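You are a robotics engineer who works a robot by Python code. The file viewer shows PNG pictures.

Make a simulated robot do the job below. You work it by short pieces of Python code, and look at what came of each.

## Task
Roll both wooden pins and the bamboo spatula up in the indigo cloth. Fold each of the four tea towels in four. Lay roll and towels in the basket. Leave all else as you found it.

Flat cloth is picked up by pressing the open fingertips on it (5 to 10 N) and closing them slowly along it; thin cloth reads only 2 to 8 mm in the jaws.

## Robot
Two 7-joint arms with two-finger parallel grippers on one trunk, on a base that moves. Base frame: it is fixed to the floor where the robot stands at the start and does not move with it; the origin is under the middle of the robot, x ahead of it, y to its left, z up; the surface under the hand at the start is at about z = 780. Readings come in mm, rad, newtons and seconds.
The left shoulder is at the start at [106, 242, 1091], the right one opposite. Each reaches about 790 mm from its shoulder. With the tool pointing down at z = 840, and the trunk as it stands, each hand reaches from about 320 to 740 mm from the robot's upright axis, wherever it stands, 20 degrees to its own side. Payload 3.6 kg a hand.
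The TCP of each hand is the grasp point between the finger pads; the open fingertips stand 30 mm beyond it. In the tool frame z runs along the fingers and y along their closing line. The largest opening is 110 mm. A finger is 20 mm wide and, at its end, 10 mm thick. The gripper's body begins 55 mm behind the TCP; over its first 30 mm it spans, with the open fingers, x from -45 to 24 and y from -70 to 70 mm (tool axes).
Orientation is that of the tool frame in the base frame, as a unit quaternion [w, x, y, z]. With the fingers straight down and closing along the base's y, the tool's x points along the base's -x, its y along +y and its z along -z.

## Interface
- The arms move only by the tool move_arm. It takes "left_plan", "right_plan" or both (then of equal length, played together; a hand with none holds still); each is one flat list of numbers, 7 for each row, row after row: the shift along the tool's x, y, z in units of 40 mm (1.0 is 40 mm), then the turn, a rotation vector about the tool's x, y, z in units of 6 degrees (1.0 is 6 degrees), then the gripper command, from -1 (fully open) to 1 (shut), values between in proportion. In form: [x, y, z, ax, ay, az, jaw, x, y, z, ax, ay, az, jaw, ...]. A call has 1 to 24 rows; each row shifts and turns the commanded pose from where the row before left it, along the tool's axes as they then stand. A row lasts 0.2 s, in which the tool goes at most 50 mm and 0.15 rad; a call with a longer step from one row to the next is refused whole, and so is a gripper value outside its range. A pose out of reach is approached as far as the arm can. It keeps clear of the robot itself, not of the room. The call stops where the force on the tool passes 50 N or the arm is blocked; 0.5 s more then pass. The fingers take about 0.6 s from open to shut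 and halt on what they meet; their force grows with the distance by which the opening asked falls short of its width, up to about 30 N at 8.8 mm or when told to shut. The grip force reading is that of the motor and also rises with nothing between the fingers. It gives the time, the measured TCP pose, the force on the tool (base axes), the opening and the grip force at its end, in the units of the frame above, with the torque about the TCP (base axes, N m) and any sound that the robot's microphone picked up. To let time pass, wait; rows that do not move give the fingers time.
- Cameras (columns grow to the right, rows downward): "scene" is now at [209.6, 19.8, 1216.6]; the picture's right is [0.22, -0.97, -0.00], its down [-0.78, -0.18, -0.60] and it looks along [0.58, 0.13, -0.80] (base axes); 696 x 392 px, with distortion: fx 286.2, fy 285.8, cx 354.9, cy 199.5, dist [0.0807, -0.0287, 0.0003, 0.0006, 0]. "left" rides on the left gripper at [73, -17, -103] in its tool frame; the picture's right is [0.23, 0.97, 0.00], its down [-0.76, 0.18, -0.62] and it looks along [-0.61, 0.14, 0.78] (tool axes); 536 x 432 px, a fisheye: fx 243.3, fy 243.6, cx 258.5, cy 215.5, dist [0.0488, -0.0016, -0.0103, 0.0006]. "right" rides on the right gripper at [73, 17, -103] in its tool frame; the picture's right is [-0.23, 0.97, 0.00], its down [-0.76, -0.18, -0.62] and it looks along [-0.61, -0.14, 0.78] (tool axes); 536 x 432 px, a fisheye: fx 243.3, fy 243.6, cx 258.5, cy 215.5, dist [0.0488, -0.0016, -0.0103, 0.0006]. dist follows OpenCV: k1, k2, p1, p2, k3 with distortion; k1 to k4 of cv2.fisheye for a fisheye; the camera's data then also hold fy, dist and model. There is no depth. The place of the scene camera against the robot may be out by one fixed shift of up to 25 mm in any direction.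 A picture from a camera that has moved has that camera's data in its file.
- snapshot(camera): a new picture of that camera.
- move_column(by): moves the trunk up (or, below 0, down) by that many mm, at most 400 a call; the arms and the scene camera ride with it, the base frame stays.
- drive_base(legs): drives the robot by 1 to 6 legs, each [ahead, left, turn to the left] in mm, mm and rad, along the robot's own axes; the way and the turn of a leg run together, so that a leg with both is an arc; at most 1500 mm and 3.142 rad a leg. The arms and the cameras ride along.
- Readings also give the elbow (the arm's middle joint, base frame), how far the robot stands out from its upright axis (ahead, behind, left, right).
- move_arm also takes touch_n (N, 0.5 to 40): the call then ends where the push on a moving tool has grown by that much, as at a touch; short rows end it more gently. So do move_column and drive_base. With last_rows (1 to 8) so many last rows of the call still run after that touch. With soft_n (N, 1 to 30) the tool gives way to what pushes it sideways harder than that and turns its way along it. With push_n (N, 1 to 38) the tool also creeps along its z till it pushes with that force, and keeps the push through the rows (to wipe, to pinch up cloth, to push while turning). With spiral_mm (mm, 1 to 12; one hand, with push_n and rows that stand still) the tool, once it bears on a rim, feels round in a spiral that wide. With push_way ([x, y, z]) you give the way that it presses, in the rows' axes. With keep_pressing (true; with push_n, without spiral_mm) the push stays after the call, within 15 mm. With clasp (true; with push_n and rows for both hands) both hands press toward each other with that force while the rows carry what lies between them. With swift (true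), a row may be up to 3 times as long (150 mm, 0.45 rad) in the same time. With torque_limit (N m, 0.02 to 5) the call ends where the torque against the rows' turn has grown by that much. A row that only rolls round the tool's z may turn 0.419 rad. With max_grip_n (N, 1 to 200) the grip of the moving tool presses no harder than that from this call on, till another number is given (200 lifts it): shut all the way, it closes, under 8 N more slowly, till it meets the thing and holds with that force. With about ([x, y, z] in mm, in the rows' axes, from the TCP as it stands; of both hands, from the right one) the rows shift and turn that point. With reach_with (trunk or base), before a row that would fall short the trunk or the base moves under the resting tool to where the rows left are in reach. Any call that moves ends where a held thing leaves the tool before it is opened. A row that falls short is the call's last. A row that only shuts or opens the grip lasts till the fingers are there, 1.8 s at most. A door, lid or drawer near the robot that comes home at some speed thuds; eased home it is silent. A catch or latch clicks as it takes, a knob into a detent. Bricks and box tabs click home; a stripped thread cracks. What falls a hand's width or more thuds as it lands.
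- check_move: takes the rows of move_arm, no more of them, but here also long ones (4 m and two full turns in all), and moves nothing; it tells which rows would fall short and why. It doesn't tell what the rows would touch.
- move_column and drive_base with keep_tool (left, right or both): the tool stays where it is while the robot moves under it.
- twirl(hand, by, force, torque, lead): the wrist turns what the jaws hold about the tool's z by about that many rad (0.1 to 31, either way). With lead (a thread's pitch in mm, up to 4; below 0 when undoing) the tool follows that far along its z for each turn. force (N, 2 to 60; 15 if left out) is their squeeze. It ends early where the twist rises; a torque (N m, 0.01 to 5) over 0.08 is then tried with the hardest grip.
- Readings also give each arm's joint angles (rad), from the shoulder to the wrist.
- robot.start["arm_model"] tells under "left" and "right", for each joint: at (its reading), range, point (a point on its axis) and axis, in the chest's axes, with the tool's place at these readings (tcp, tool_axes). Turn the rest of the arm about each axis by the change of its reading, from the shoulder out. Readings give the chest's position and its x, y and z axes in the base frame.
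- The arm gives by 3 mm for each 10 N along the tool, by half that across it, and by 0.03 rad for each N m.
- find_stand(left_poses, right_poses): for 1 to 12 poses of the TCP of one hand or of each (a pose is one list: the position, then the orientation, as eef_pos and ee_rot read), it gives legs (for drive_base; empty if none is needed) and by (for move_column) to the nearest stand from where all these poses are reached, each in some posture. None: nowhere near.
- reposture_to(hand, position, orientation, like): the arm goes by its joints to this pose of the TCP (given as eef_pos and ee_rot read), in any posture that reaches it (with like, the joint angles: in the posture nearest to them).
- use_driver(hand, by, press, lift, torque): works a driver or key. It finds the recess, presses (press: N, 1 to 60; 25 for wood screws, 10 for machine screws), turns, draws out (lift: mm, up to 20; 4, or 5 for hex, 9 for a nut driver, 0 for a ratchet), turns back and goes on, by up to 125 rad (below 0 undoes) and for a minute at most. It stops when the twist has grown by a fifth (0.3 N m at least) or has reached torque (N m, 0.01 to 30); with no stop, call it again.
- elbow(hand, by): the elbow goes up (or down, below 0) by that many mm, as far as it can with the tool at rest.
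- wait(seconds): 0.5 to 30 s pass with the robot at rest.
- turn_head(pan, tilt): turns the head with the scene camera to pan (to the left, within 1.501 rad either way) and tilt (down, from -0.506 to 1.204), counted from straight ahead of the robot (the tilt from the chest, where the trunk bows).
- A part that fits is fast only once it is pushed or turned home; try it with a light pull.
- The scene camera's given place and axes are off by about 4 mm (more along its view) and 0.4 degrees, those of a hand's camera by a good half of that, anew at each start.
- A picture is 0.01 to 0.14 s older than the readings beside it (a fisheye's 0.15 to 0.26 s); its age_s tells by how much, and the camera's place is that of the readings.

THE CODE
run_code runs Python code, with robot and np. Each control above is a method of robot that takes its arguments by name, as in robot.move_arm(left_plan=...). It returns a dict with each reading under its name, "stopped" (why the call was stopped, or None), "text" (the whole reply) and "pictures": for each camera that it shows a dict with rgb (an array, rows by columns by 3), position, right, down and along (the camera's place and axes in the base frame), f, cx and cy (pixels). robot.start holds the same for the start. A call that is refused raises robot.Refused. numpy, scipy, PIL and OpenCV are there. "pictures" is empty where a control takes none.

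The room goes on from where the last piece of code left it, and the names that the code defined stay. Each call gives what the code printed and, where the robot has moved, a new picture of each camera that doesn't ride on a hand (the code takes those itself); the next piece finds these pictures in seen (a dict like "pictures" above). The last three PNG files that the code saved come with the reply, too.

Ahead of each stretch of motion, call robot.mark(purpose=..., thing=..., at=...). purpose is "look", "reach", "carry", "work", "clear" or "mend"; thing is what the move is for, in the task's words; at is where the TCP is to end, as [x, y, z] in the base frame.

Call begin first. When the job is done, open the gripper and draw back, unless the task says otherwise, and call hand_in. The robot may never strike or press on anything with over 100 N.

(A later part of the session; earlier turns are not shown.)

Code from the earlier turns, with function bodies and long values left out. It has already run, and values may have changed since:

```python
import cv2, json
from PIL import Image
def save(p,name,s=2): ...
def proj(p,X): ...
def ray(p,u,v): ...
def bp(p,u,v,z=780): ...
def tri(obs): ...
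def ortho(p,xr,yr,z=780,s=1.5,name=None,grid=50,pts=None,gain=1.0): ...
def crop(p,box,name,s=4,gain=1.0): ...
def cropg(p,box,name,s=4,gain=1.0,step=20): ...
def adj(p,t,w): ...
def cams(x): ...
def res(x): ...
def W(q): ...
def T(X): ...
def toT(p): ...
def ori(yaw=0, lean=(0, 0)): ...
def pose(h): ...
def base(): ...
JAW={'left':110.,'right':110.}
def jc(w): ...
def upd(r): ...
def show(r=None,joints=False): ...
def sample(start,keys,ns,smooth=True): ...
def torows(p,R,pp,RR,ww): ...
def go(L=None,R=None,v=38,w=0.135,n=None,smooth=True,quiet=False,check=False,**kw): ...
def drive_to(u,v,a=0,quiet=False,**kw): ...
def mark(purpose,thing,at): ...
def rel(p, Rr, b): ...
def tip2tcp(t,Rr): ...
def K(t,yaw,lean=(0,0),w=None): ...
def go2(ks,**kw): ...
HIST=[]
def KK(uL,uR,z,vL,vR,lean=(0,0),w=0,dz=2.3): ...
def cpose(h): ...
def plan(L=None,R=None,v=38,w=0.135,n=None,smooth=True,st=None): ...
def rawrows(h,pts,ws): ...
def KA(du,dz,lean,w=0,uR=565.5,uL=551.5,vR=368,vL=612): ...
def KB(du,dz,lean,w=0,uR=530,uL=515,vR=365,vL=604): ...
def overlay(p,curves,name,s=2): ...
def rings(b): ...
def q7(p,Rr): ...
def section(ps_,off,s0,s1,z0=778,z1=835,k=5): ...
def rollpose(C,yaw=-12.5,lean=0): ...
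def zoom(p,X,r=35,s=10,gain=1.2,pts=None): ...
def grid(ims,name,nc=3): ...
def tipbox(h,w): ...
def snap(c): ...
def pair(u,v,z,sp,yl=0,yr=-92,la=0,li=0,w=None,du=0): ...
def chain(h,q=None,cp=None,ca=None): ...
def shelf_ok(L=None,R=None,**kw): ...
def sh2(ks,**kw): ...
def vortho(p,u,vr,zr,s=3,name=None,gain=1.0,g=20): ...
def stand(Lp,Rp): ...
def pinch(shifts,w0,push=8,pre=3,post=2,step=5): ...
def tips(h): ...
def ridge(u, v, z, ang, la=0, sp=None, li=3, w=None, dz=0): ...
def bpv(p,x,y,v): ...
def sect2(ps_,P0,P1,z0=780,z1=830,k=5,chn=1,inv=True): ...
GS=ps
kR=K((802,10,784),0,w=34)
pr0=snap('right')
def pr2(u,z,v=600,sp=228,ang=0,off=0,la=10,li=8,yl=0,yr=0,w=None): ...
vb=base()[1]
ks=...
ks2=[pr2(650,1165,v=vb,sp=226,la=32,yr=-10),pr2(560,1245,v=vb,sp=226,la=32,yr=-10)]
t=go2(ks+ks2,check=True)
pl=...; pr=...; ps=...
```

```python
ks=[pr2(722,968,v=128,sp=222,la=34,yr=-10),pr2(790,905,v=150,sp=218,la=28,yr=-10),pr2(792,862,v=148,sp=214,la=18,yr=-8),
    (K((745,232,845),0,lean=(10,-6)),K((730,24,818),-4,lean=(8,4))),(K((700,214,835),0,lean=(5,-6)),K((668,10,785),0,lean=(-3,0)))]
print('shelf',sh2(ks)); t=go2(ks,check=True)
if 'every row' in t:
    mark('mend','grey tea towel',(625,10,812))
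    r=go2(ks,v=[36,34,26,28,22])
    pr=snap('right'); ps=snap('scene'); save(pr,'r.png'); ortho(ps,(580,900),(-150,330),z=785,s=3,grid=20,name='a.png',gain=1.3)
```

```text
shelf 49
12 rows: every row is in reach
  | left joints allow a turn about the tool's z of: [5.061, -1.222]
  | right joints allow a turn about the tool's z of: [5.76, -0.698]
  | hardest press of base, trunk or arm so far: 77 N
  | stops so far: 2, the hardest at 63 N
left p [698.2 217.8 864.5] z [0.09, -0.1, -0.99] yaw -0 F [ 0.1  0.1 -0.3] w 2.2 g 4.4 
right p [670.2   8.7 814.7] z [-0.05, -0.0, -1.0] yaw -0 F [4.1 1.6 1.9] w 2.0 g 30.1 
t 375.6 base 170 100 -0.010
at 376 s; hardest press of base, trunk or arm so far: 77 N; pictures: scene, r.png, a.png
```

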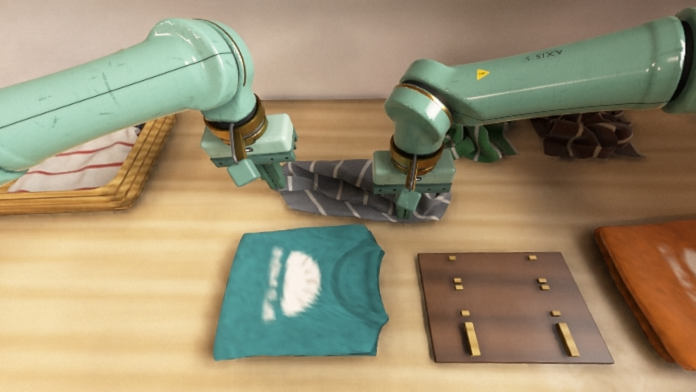

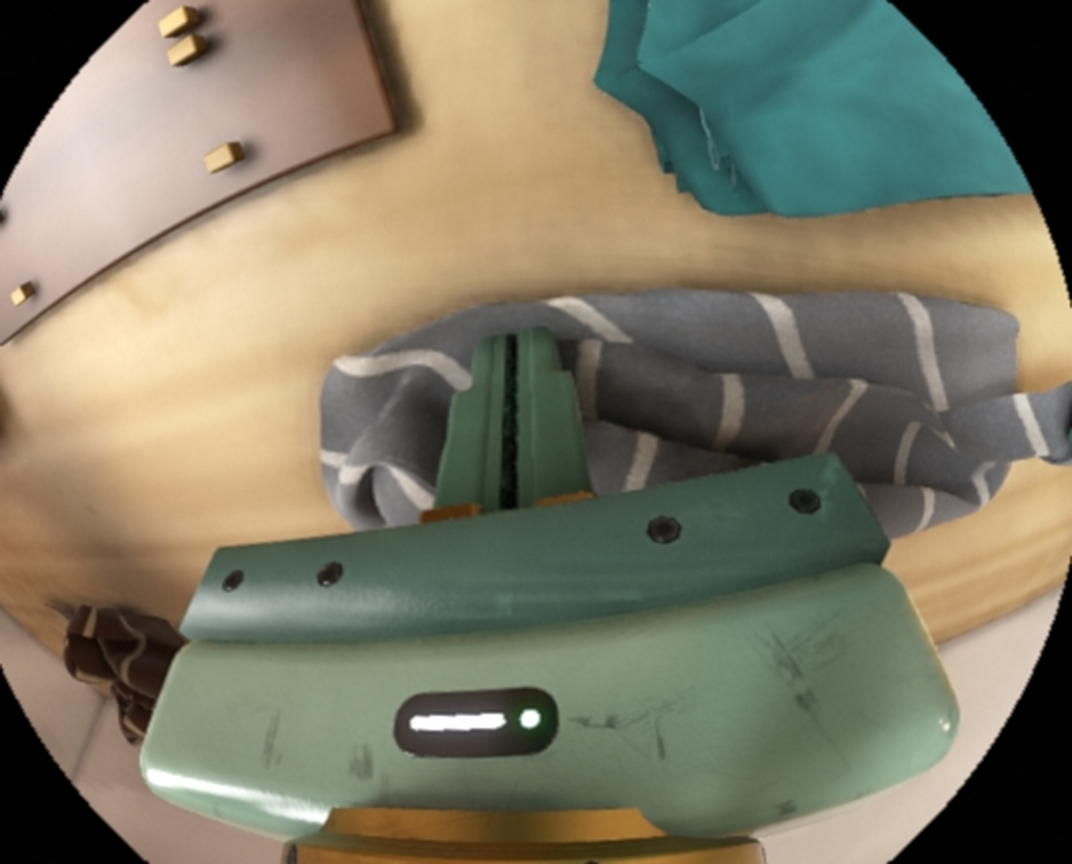

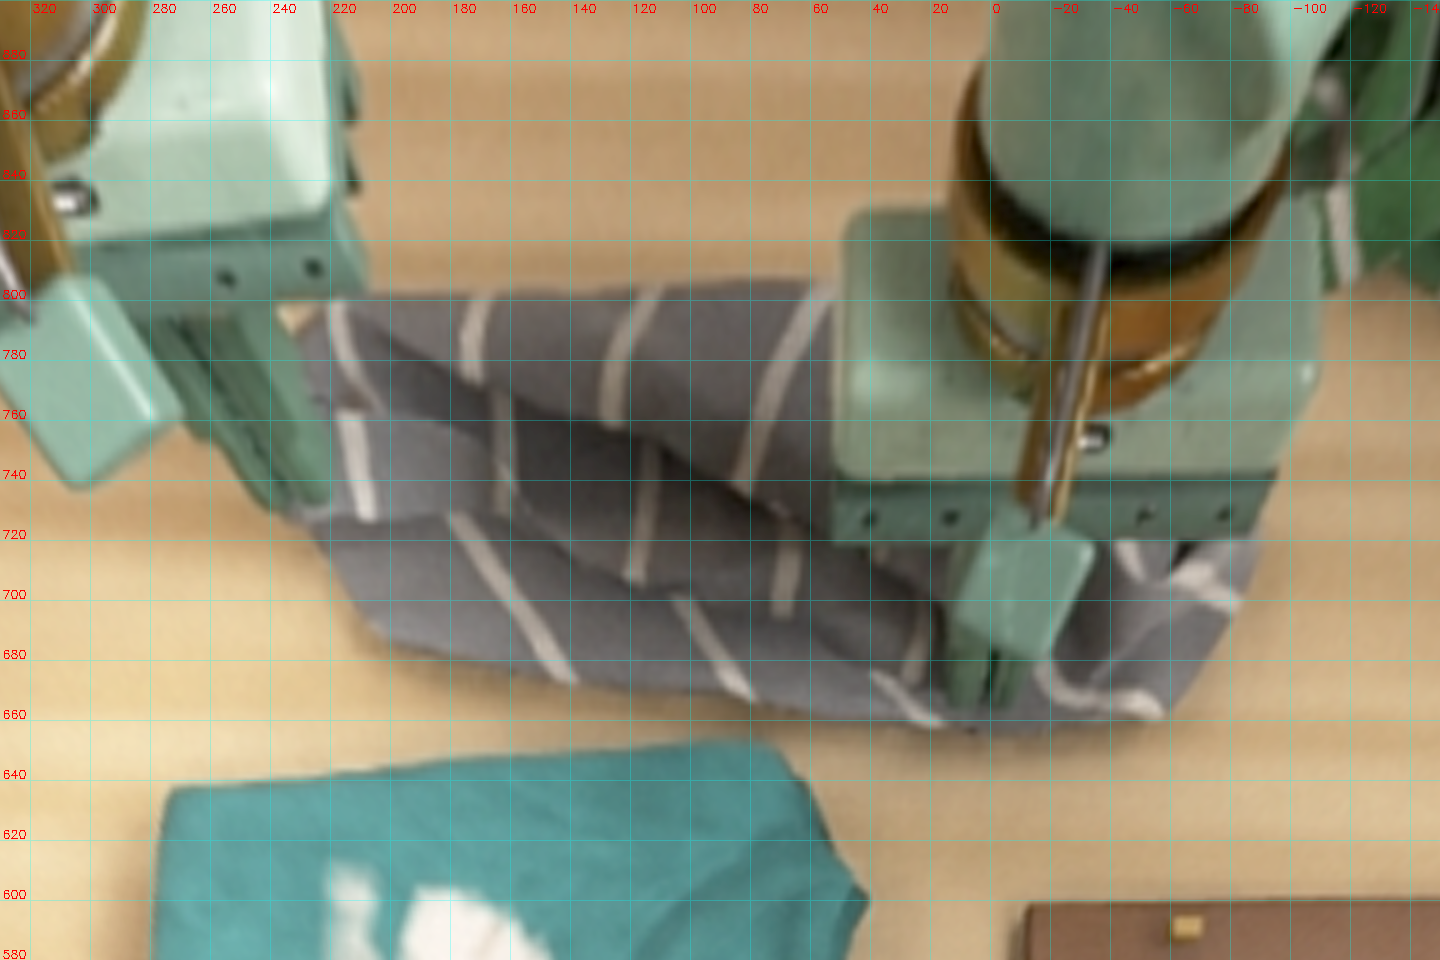

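```python
import inspect
print(tips('left'), tips('right'), base(), JAW)
```

```text
[700.9 214.7 834.8] [668.7   8.6 784.7] [169.5  99.7  -0. ] {'left': 0.0, 'right': 0.0}
at 376 s; hardest press of base, trunk or arm so far: 77 N; pictures: none, as the robot has not moved
```

```python
ps=snap('scene'); pr=snap('right'); pl=snap('left')
save(ps,'s.png',2)
grid([cv2.resize(pl['rgb'],None,fx=1.6,fy=1.6,interpolation=cv2.INTER_CUBIC),cv2.resize(pr['rgb'],None,fx=1.6,fy=1.6,interpolation=cv2.INTER_CUBIC)],'h.png',2)
o=ortho(pr,(560,860),(-150,200),z=783,s=3,name='o.png',gain=1.2)
```

```text
at 376 s; hardest press of base, trunk or arm so far: 77 N; pictures: s.png, h.png, o.png
```

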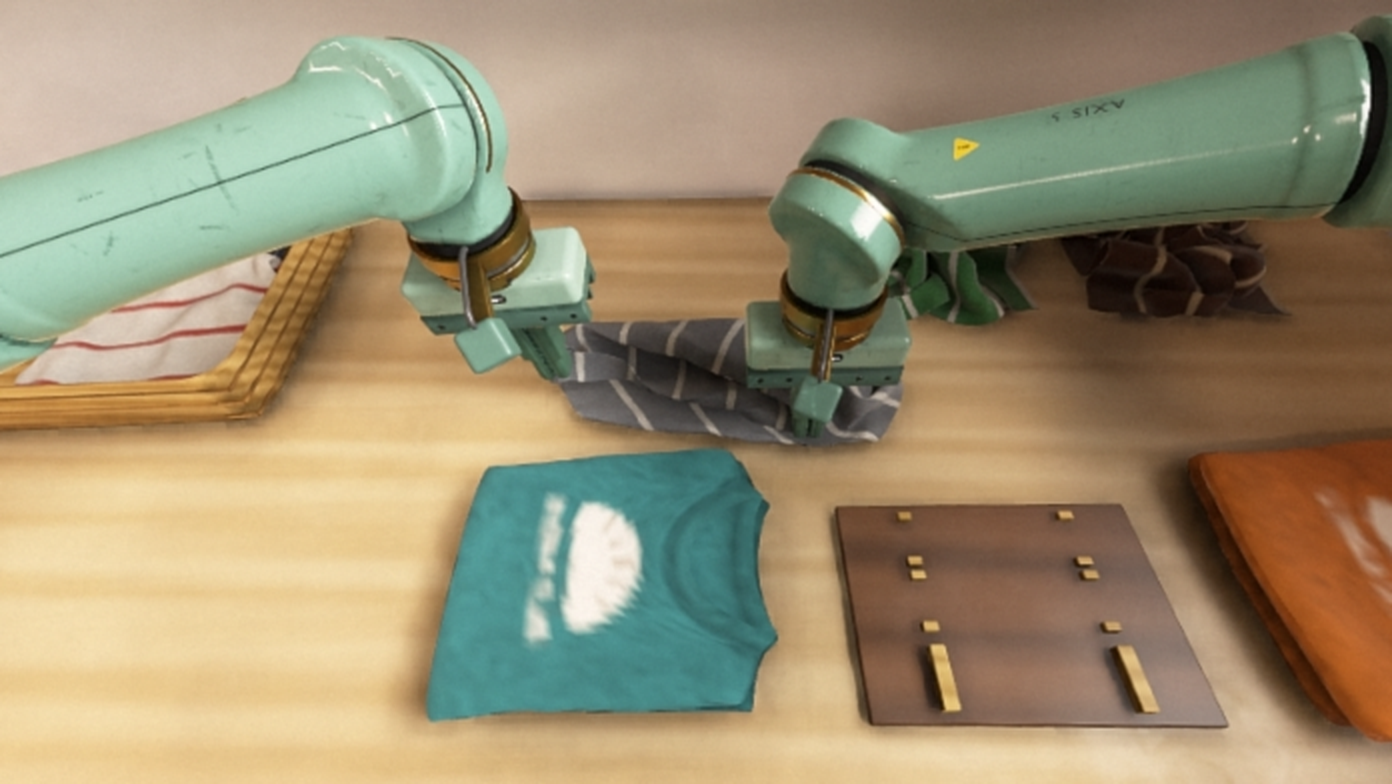

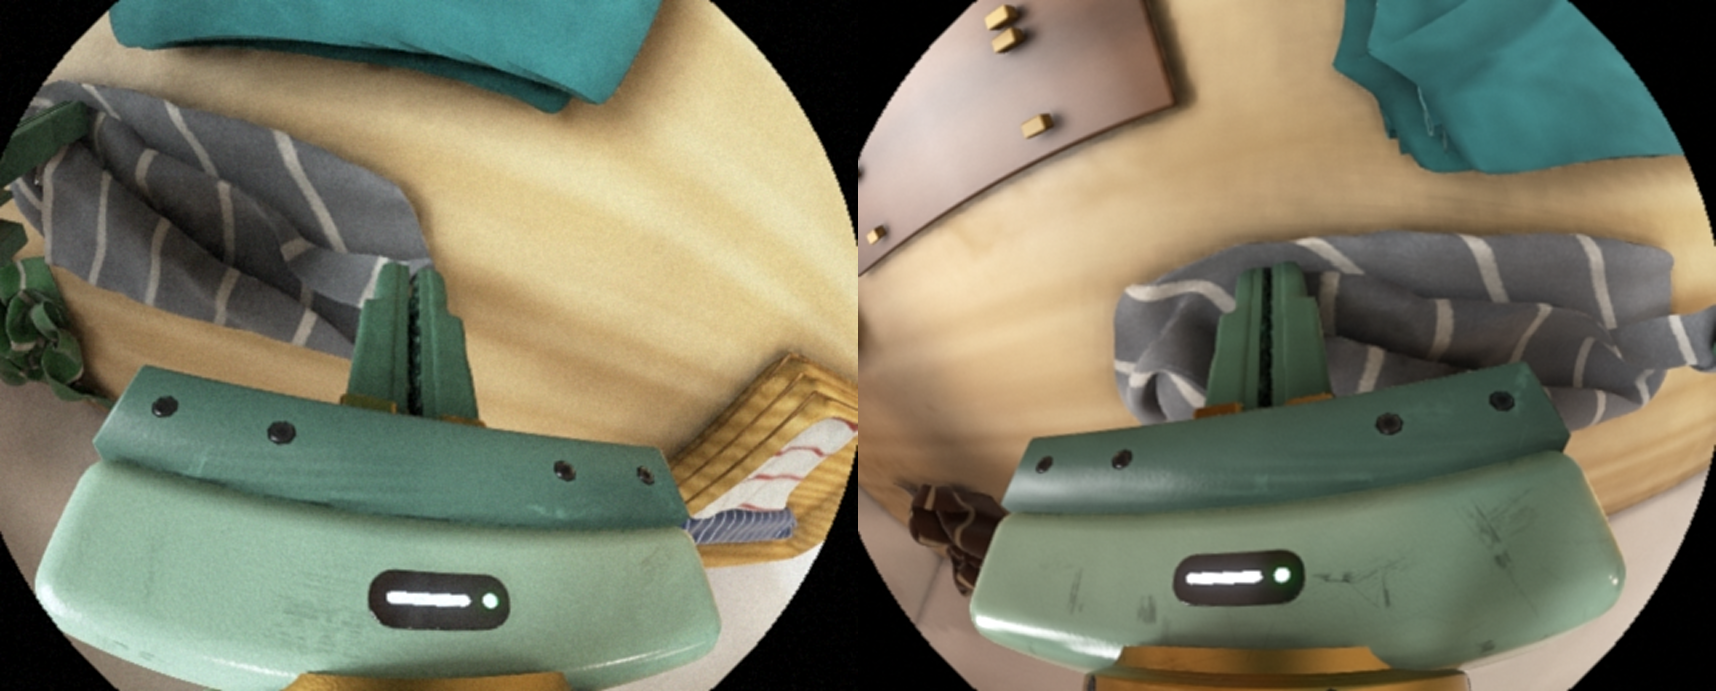

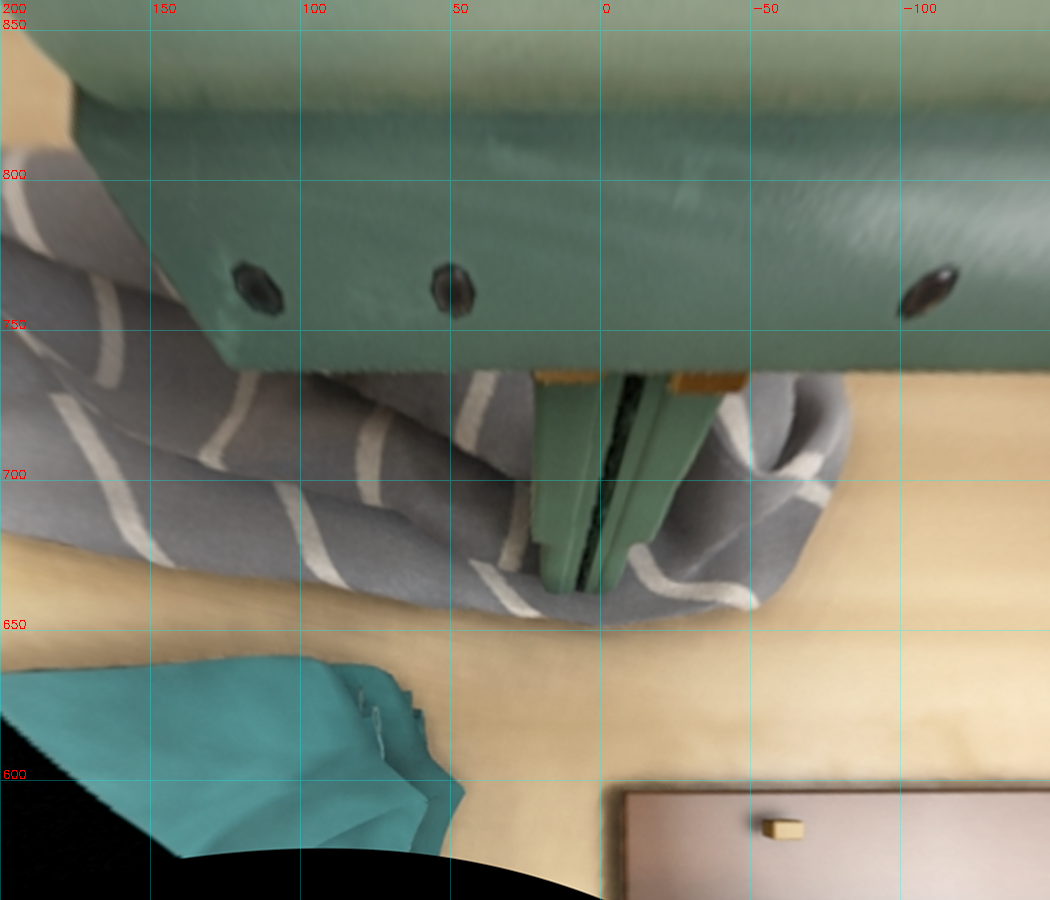

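```python
for i,(c,t,p) in enumerate(HIST[-45:]): print(len(HIST)-45+i,c,round(t,1),np.round(T(p['position']) if False else p['position']))
```

```text
104 scene 278.6 [ 403.  309. 1212.]
105 left 288.5 [ 538.  730. 1076.]
106 scene 288.5 [ 340.  590. 1212.]
107 left 291.9 [413. 701. 936.]
108 right 291.9 [531. 523. 937.]
109 scene 291.9 [ 340.  590. 1212.]
110 left 294.2 [407. 707. 982.]
111 right 294.2 [531. 503. 993.]
112 scene 294.2 [ 340.  590. 1212.]
113 right 299.4 [534. 552. 969.]
114 scene 299.4 [ 340.  590. 1212.]
115 left 316.7 [410. 577. 912.]
116 right 316.7 [582. 616. 919.]
117 scene 316.7 [ 340.  590. 1212.]
118 left 326.5 [384. 578. 905.]
119 left 331.0 [ 497.  761. 1089.]
120 right 331.0 [ 532.  575. 1109.]
121 scene 331.0 [ 340.  590. 1212.]
122 left 335.3 [ 794.  779. 1019.]
123 right 335.3 [ 823.  584. 1045.]
124 scene 335.3 [ 340.  590. 1212.]
125 left 343.7 [809. 776. 931.]
126 right 343.7 [848. 582. 941.]
127 scene 343.7 [ 402.  591. 1211.]
128 left 345.5 [ 774.  791. 1001.]
129 right 345.5 [ 811.  571. 1016.]
130 scene 345.5 [ 403.  591. 1211.]
131 right 347.8 [717. 412. 984.]
132 left 347.8 [708. 714. 987.]
133 right 351.0 [714. -91. 984.]
134 left 351.0 [707. 211. 987.]
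135 scene 351.0 [ 400.   89. 1211.]
136 left 360.8 [729. 136. 919.]
137 right 360.8 [712. -25. 967.]
138 right 362.1 [730.  26. 917.]
139 left 365.1 [729. 173. 931.]
140 right 365.1 [730.  26. 915.]
141 left 368.0 [ 533.  218. 1129.]
142 right 368.0 [ 536.   -2. 1135.]
143 scene 368.0 [ 401.   89. 1210.]
144 right 375.6 [603.  25. 921.]
145 scene 375.6 [ 400.   89. 1211.]
146 scene 375.6 [ 400.   89. 1211.]
147 right 375.6 [603.  25. 921.]
148 left 375.6 [616. 214. 961.]
at 376 s; hardest press of base, trunk or arm so far: 77 N; pictures: none, as the robot has not moved
```

```python
ims=[cv2.resize(HIST[i][2]['rgb'],None,fx=1.15,fy=1.15,interpolation=cv2.INTER_CUBIC) for i in (133,137,138,140,142,141)]
grid(ims,'h.png',3)
a=ortho(HIST[137][2],(740,940),(-110,110),z=783,s=4,gain=1.3)
b=ortho(HIST[138][2],(740,940),(-110,110),z=783,s=4,gain=1.3)
grid([a,b],'o.png',2)
save(HIST[143][2],'s.png',2)
```

```text
at 376 s; hardest press of base, trunk or arm so far: 77 N; pictures: h.png, o.png, s.png
```

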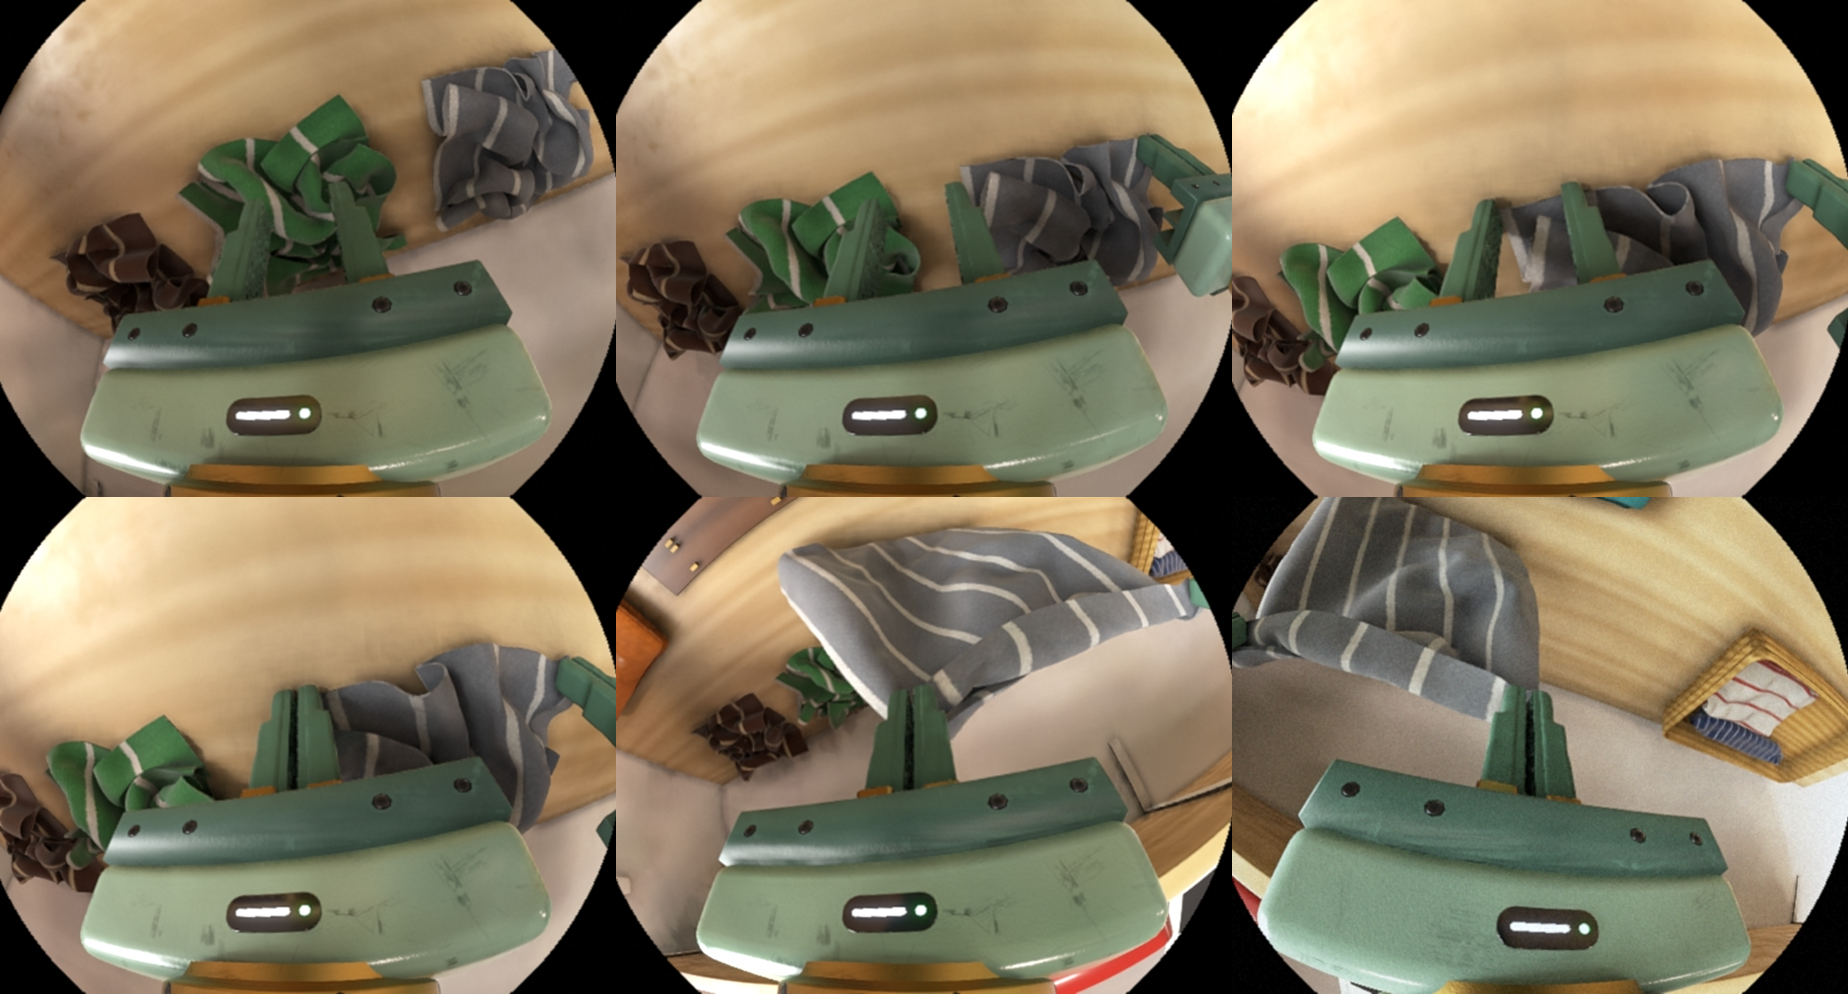

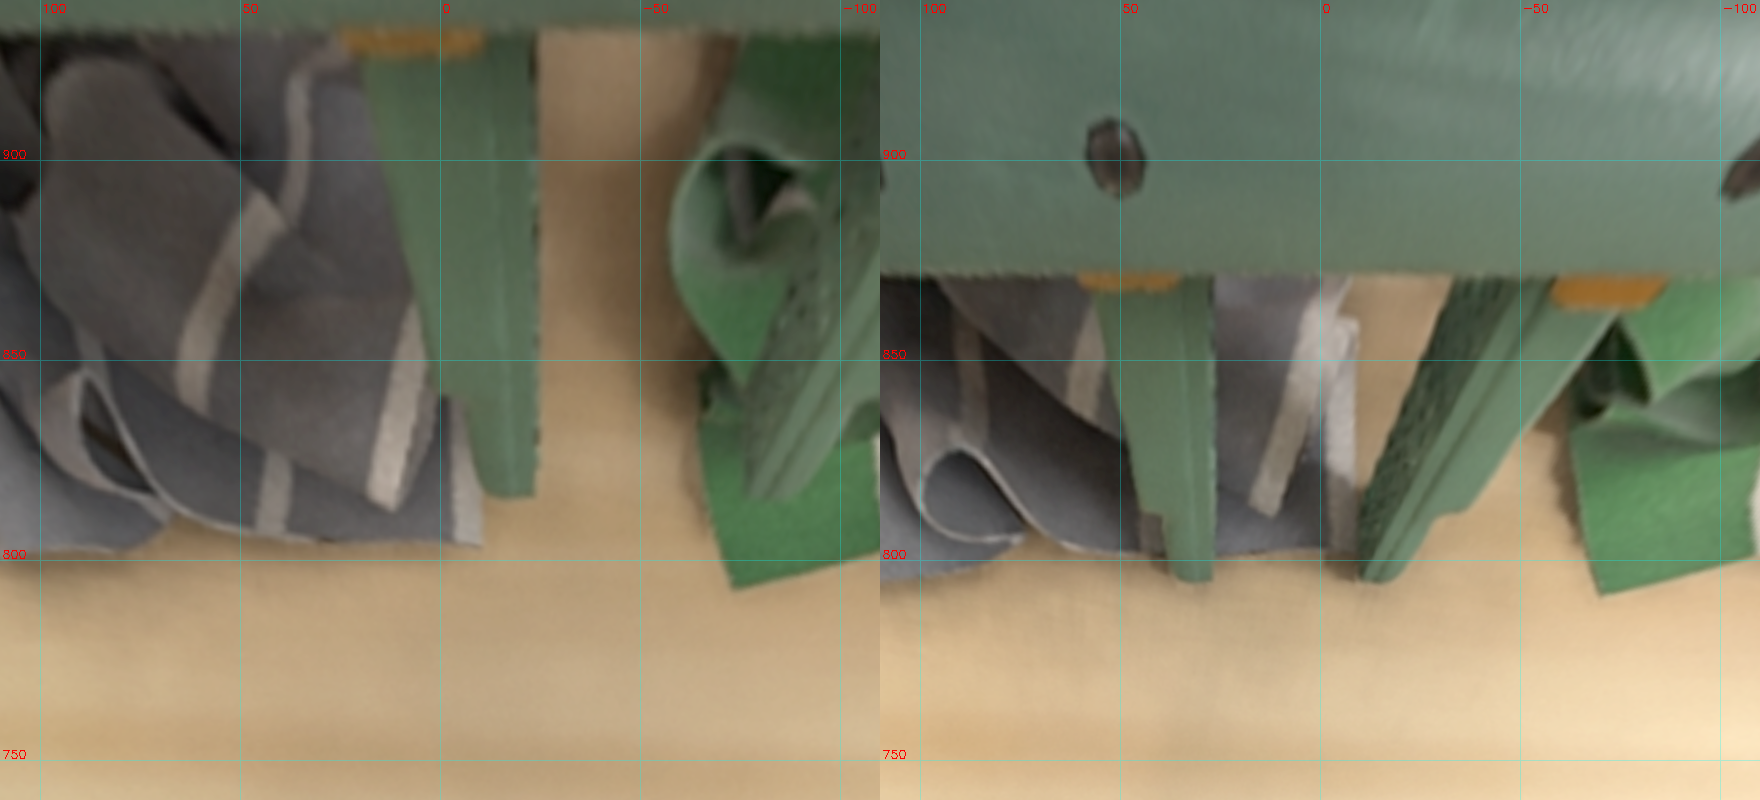

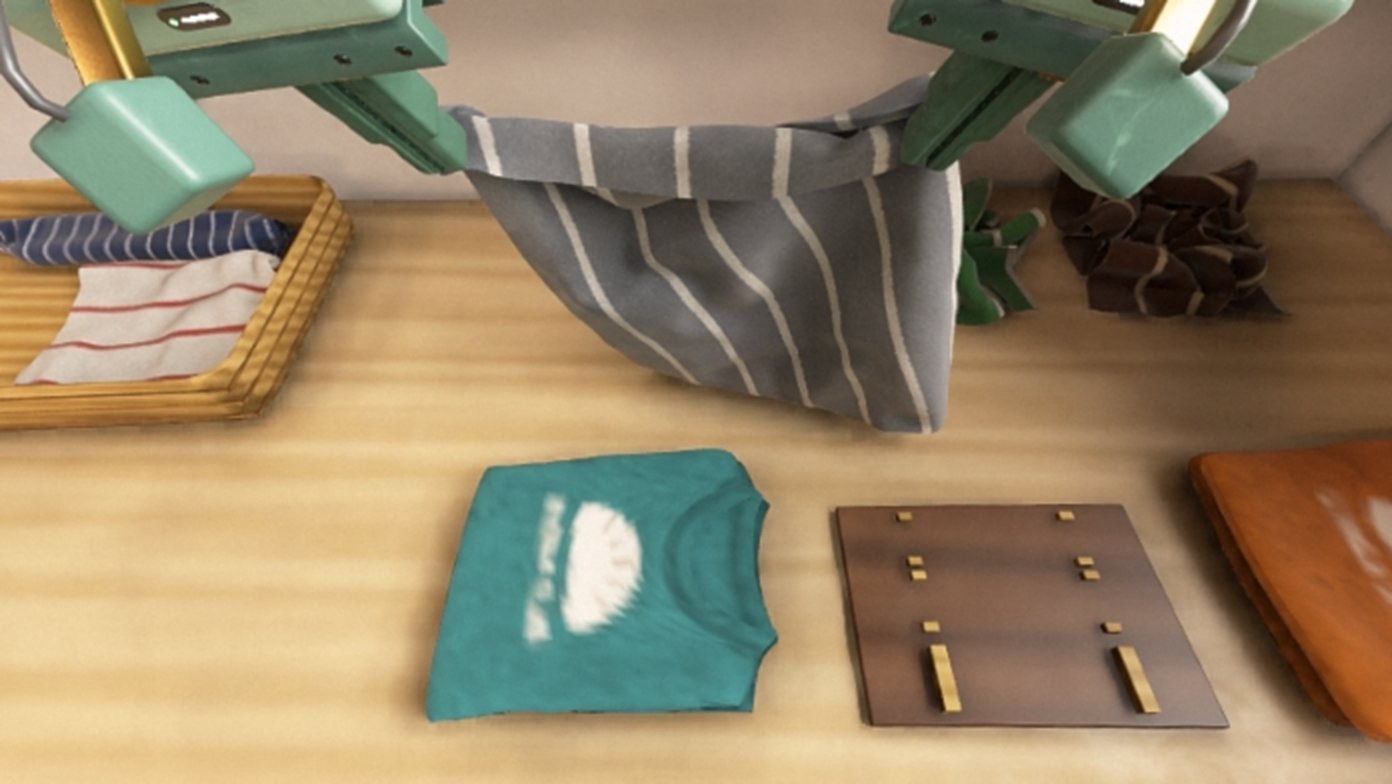

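```python
print(cpose('left')[1].as_matrix().round(2)); print(cpose('right')[1].as_matrix().round(2))
mark('mend','grey tea towel',(638,2,815))
Rl=cpose('left')[1]
L=[(tip2tcp(np.array([696,208,836.]),Rl),Rl,0),(tip2tcp(np.array([690,204,834.]),Rl),Rl,0),(tip2tcp(np.array([690,204,834.]),Rl),Rl,0)]
R=[K((660,6,803),0,w=0),K((636,2,797),0,w=0),K((636,2,785),0,w=0)]
r=go(L=L,R=R,v=16)
pr=snap('right'); pl=snap('left')
grid([cv2.resize(pl['rgb'],None,fx=1.6,fy=1.6,interpolation=cv2.INTER_CUBIC),cv2.resize(pr['rgb'],None,fx=1.6,fy=1.6,interpolation=cv2.INTER_CUBIC)],'h.png',2)
o=ortho(pr,(560,760),(-120,150),z=783,s=4,name='o.png',gain=1.3)
```

```text
[[-1.   0.   0.1]
 [-0.   1.  -0.1]
 [-0.1 -0.1 -1. ]]
[[-1.   0.  -0.1]
 [ 0.   1.  -0. ]
 [ 0.1 -0.  -1. ]]
  | left joints allow a turn about the tool's z of: [5.236, -1.222]
  | right joints allow a turn about the tool's z of: [5.585, -0.873]
  | hardest press of base, trunk or arm so far: 77 N
  | stops so far: 2, the hardest at 63 N
left p [687.6 206.6 864. ] z [0.09, -0.1, -0.99] yaw -0 F [-0.4  0.4 -0.3] w 2.2 g 4.6 
right p [636.4   2.8 814.8] z [-0.0, -0.0, -1.0] yaw 0 F [3.5 1.4 1.2] w 2.0 g 30.3 
t 377.0 base 170 100 -0.010
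at 377 s; hardest press of base, trunk or arm so far: 77 N; pictures: scene, h.png, o.png
```

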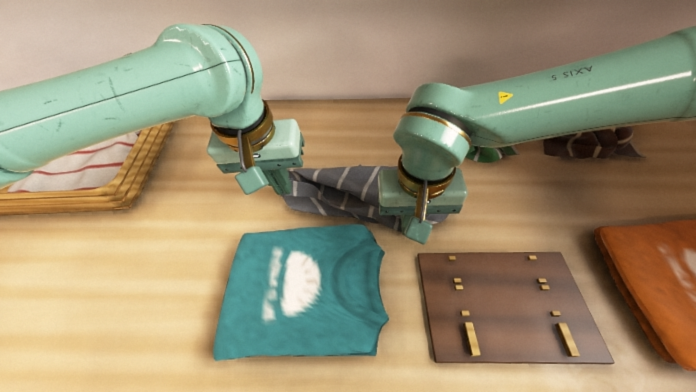

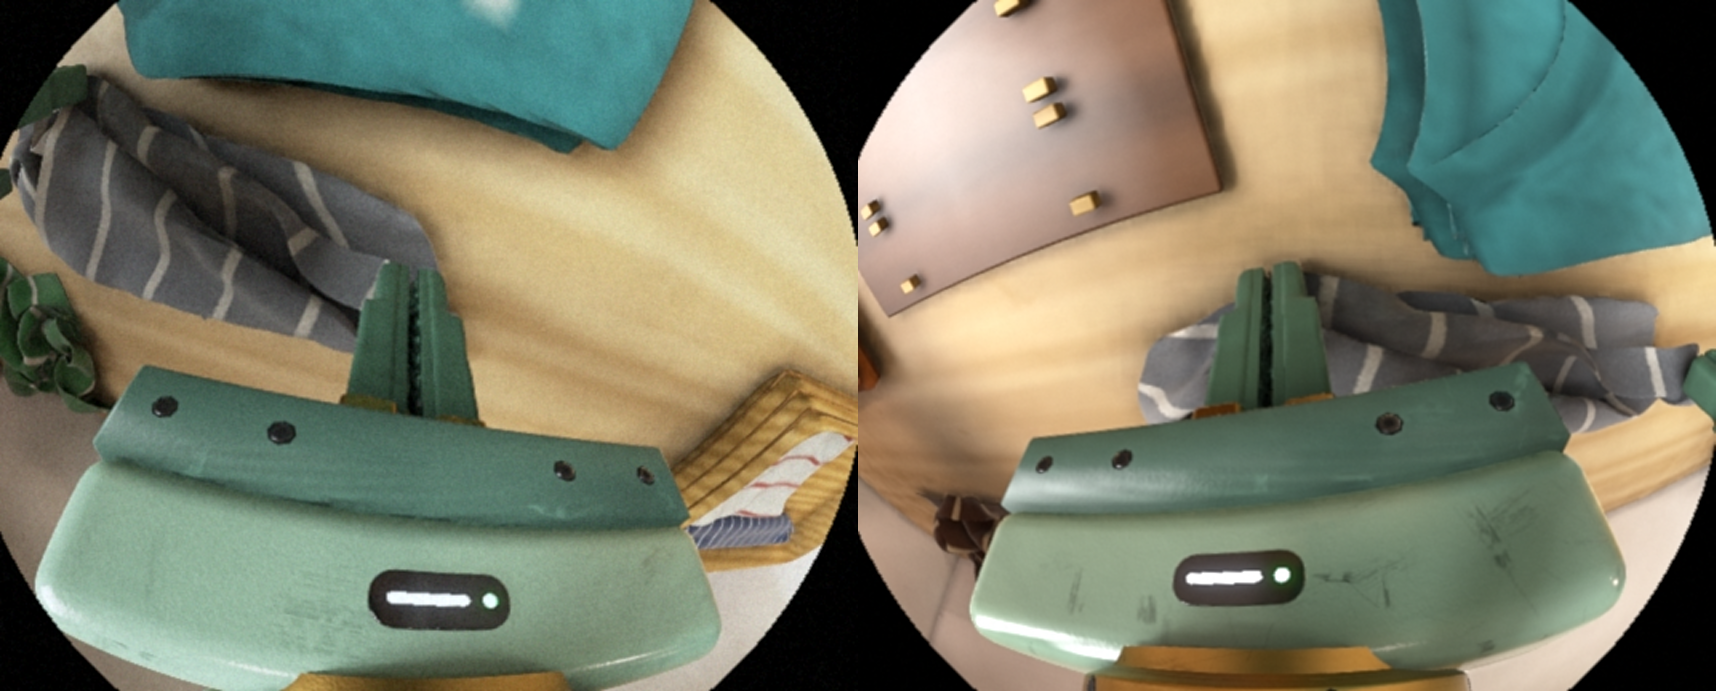

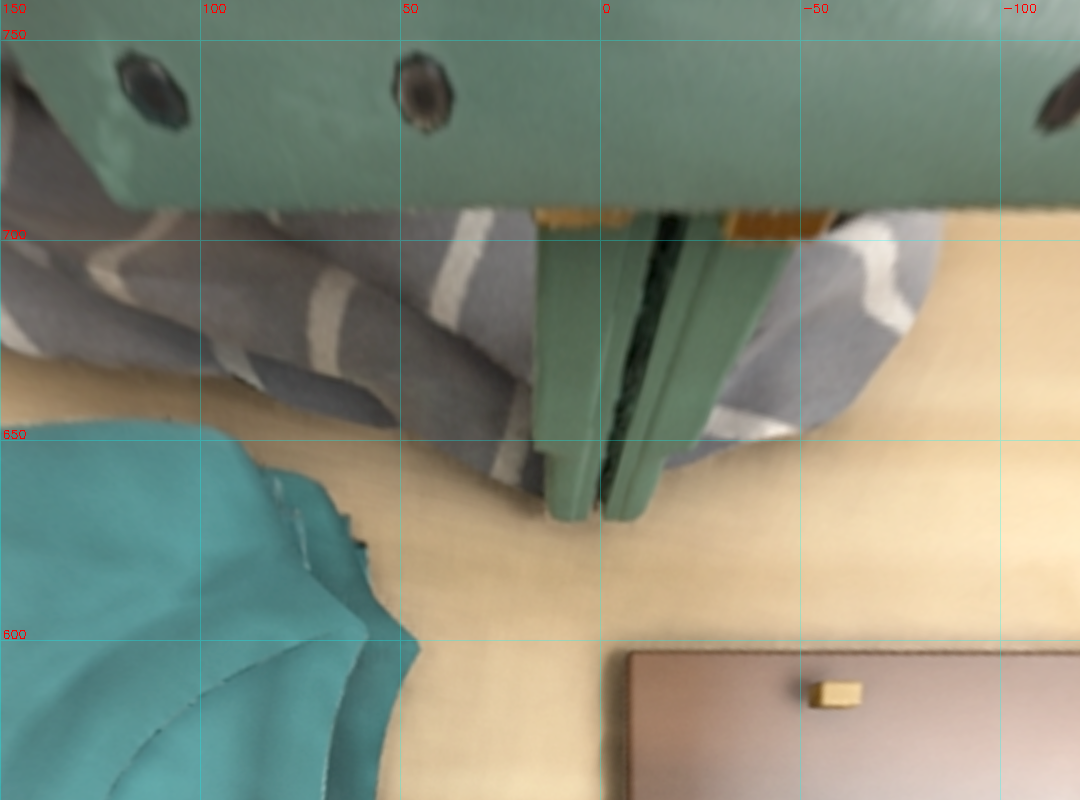

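```python
rows=rawrows('right',[[0,0,0]]*3+[[0,0,0],[-2,0,0],[-7,0,0],[-14,0,0],[-20,0,0],[-23,0,0]],[0,0,0,16,28,30,30,30,30])
r=upd(robot.move_arm(right_plan=rows,push_n=5)); JAW['right']=30.; show(r)
pr=snap('right'); pl=snap('left')
grid([cv2.resize(pl['rgb'],None,fx=1.6,fy=1.6,interpolation=cv2.INTER_CUBIC),cv2.resize(pr['rgb'],None,fx=1.6,fy=1.6,interpolation=cv2.INTER_CUBIC)],'h.png',2)
o=ortho(pr,(560,720),(-90,110),z=783,s=6,name='o.png',gain=1.3,grid=25)
```

```text
| right joints allow a turn about the tool's z of: [5.585, -1.047]
  | hardest press of base, trunk or arm so far: 77 N
  | stops so far: 2, the hardest at 63 N
left p [687.8 206.6 863.8] z [0.09, -0.1, -0.99] yaw 0 F [-0.2  0.1 -0.3] w 2.2 g 5.0 
right p [613.7   2.7 812.2] z [0.01, 0.01, -1.0] yaw -0 F [4.9 1.3 5.1] w 28.0 g 0.1 
t 379.5 base 170 100 -0.010
at 380 s; hardest press of base, trunk or arm so far: 77 N; pictures: scene, h.png, o.png
```

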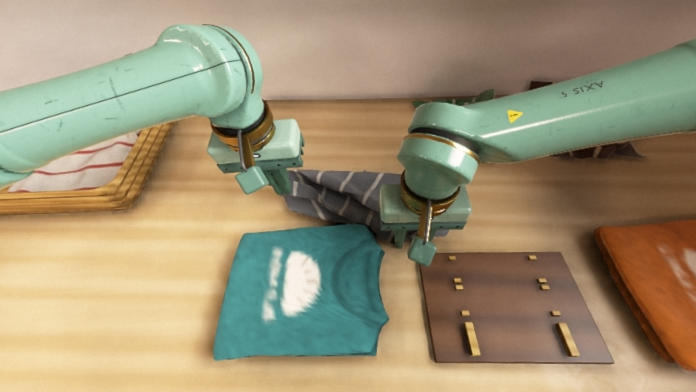

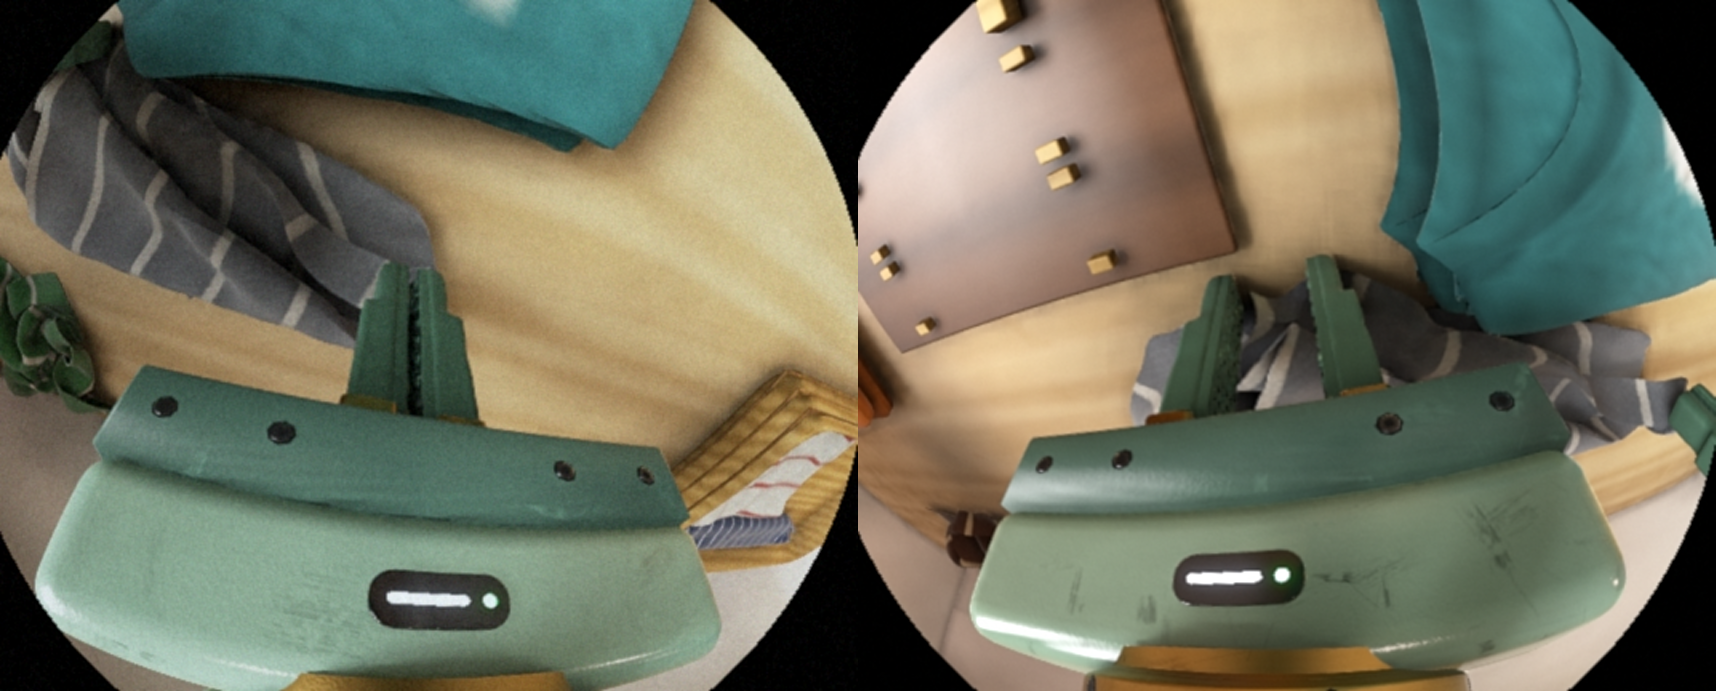

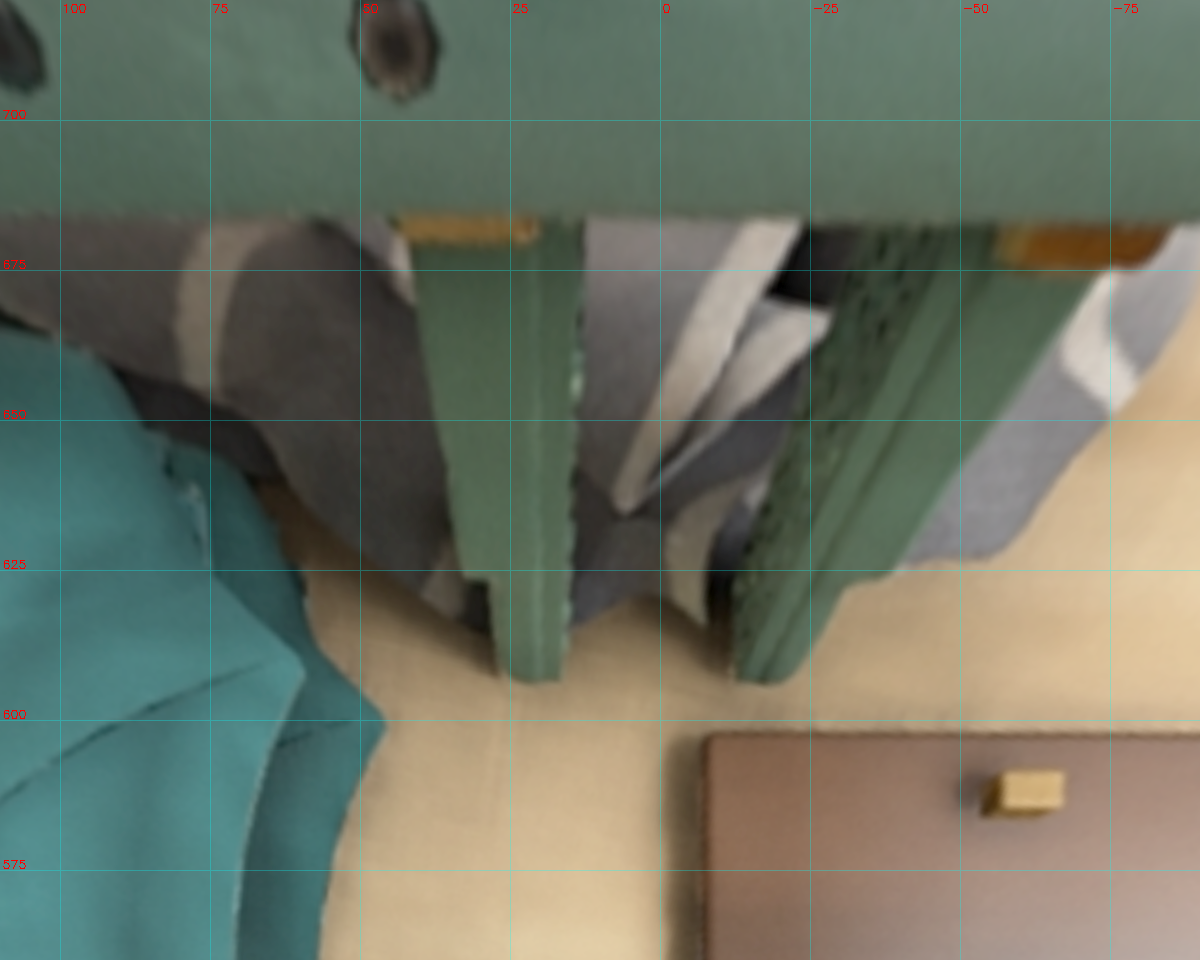

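```python
ps=snap('scene')
prs=[snap('right') for _ in range(1)]
a=zoom(pr,(630,0,790),r=70,s=7,gain=1.5); b=zoom(pl,(640,10,790),r=70,s=7,gain=1.5)
grid([a,b],'h.png',2)
Image.fromarray(zoom(ps,(650,40,790),r=80,s=6,gain=1.3)).save('s.png')
```

```text
at 380 s; hardest press of base, trunk or arm so far: 77 N; pictures: h.png, s.png
```

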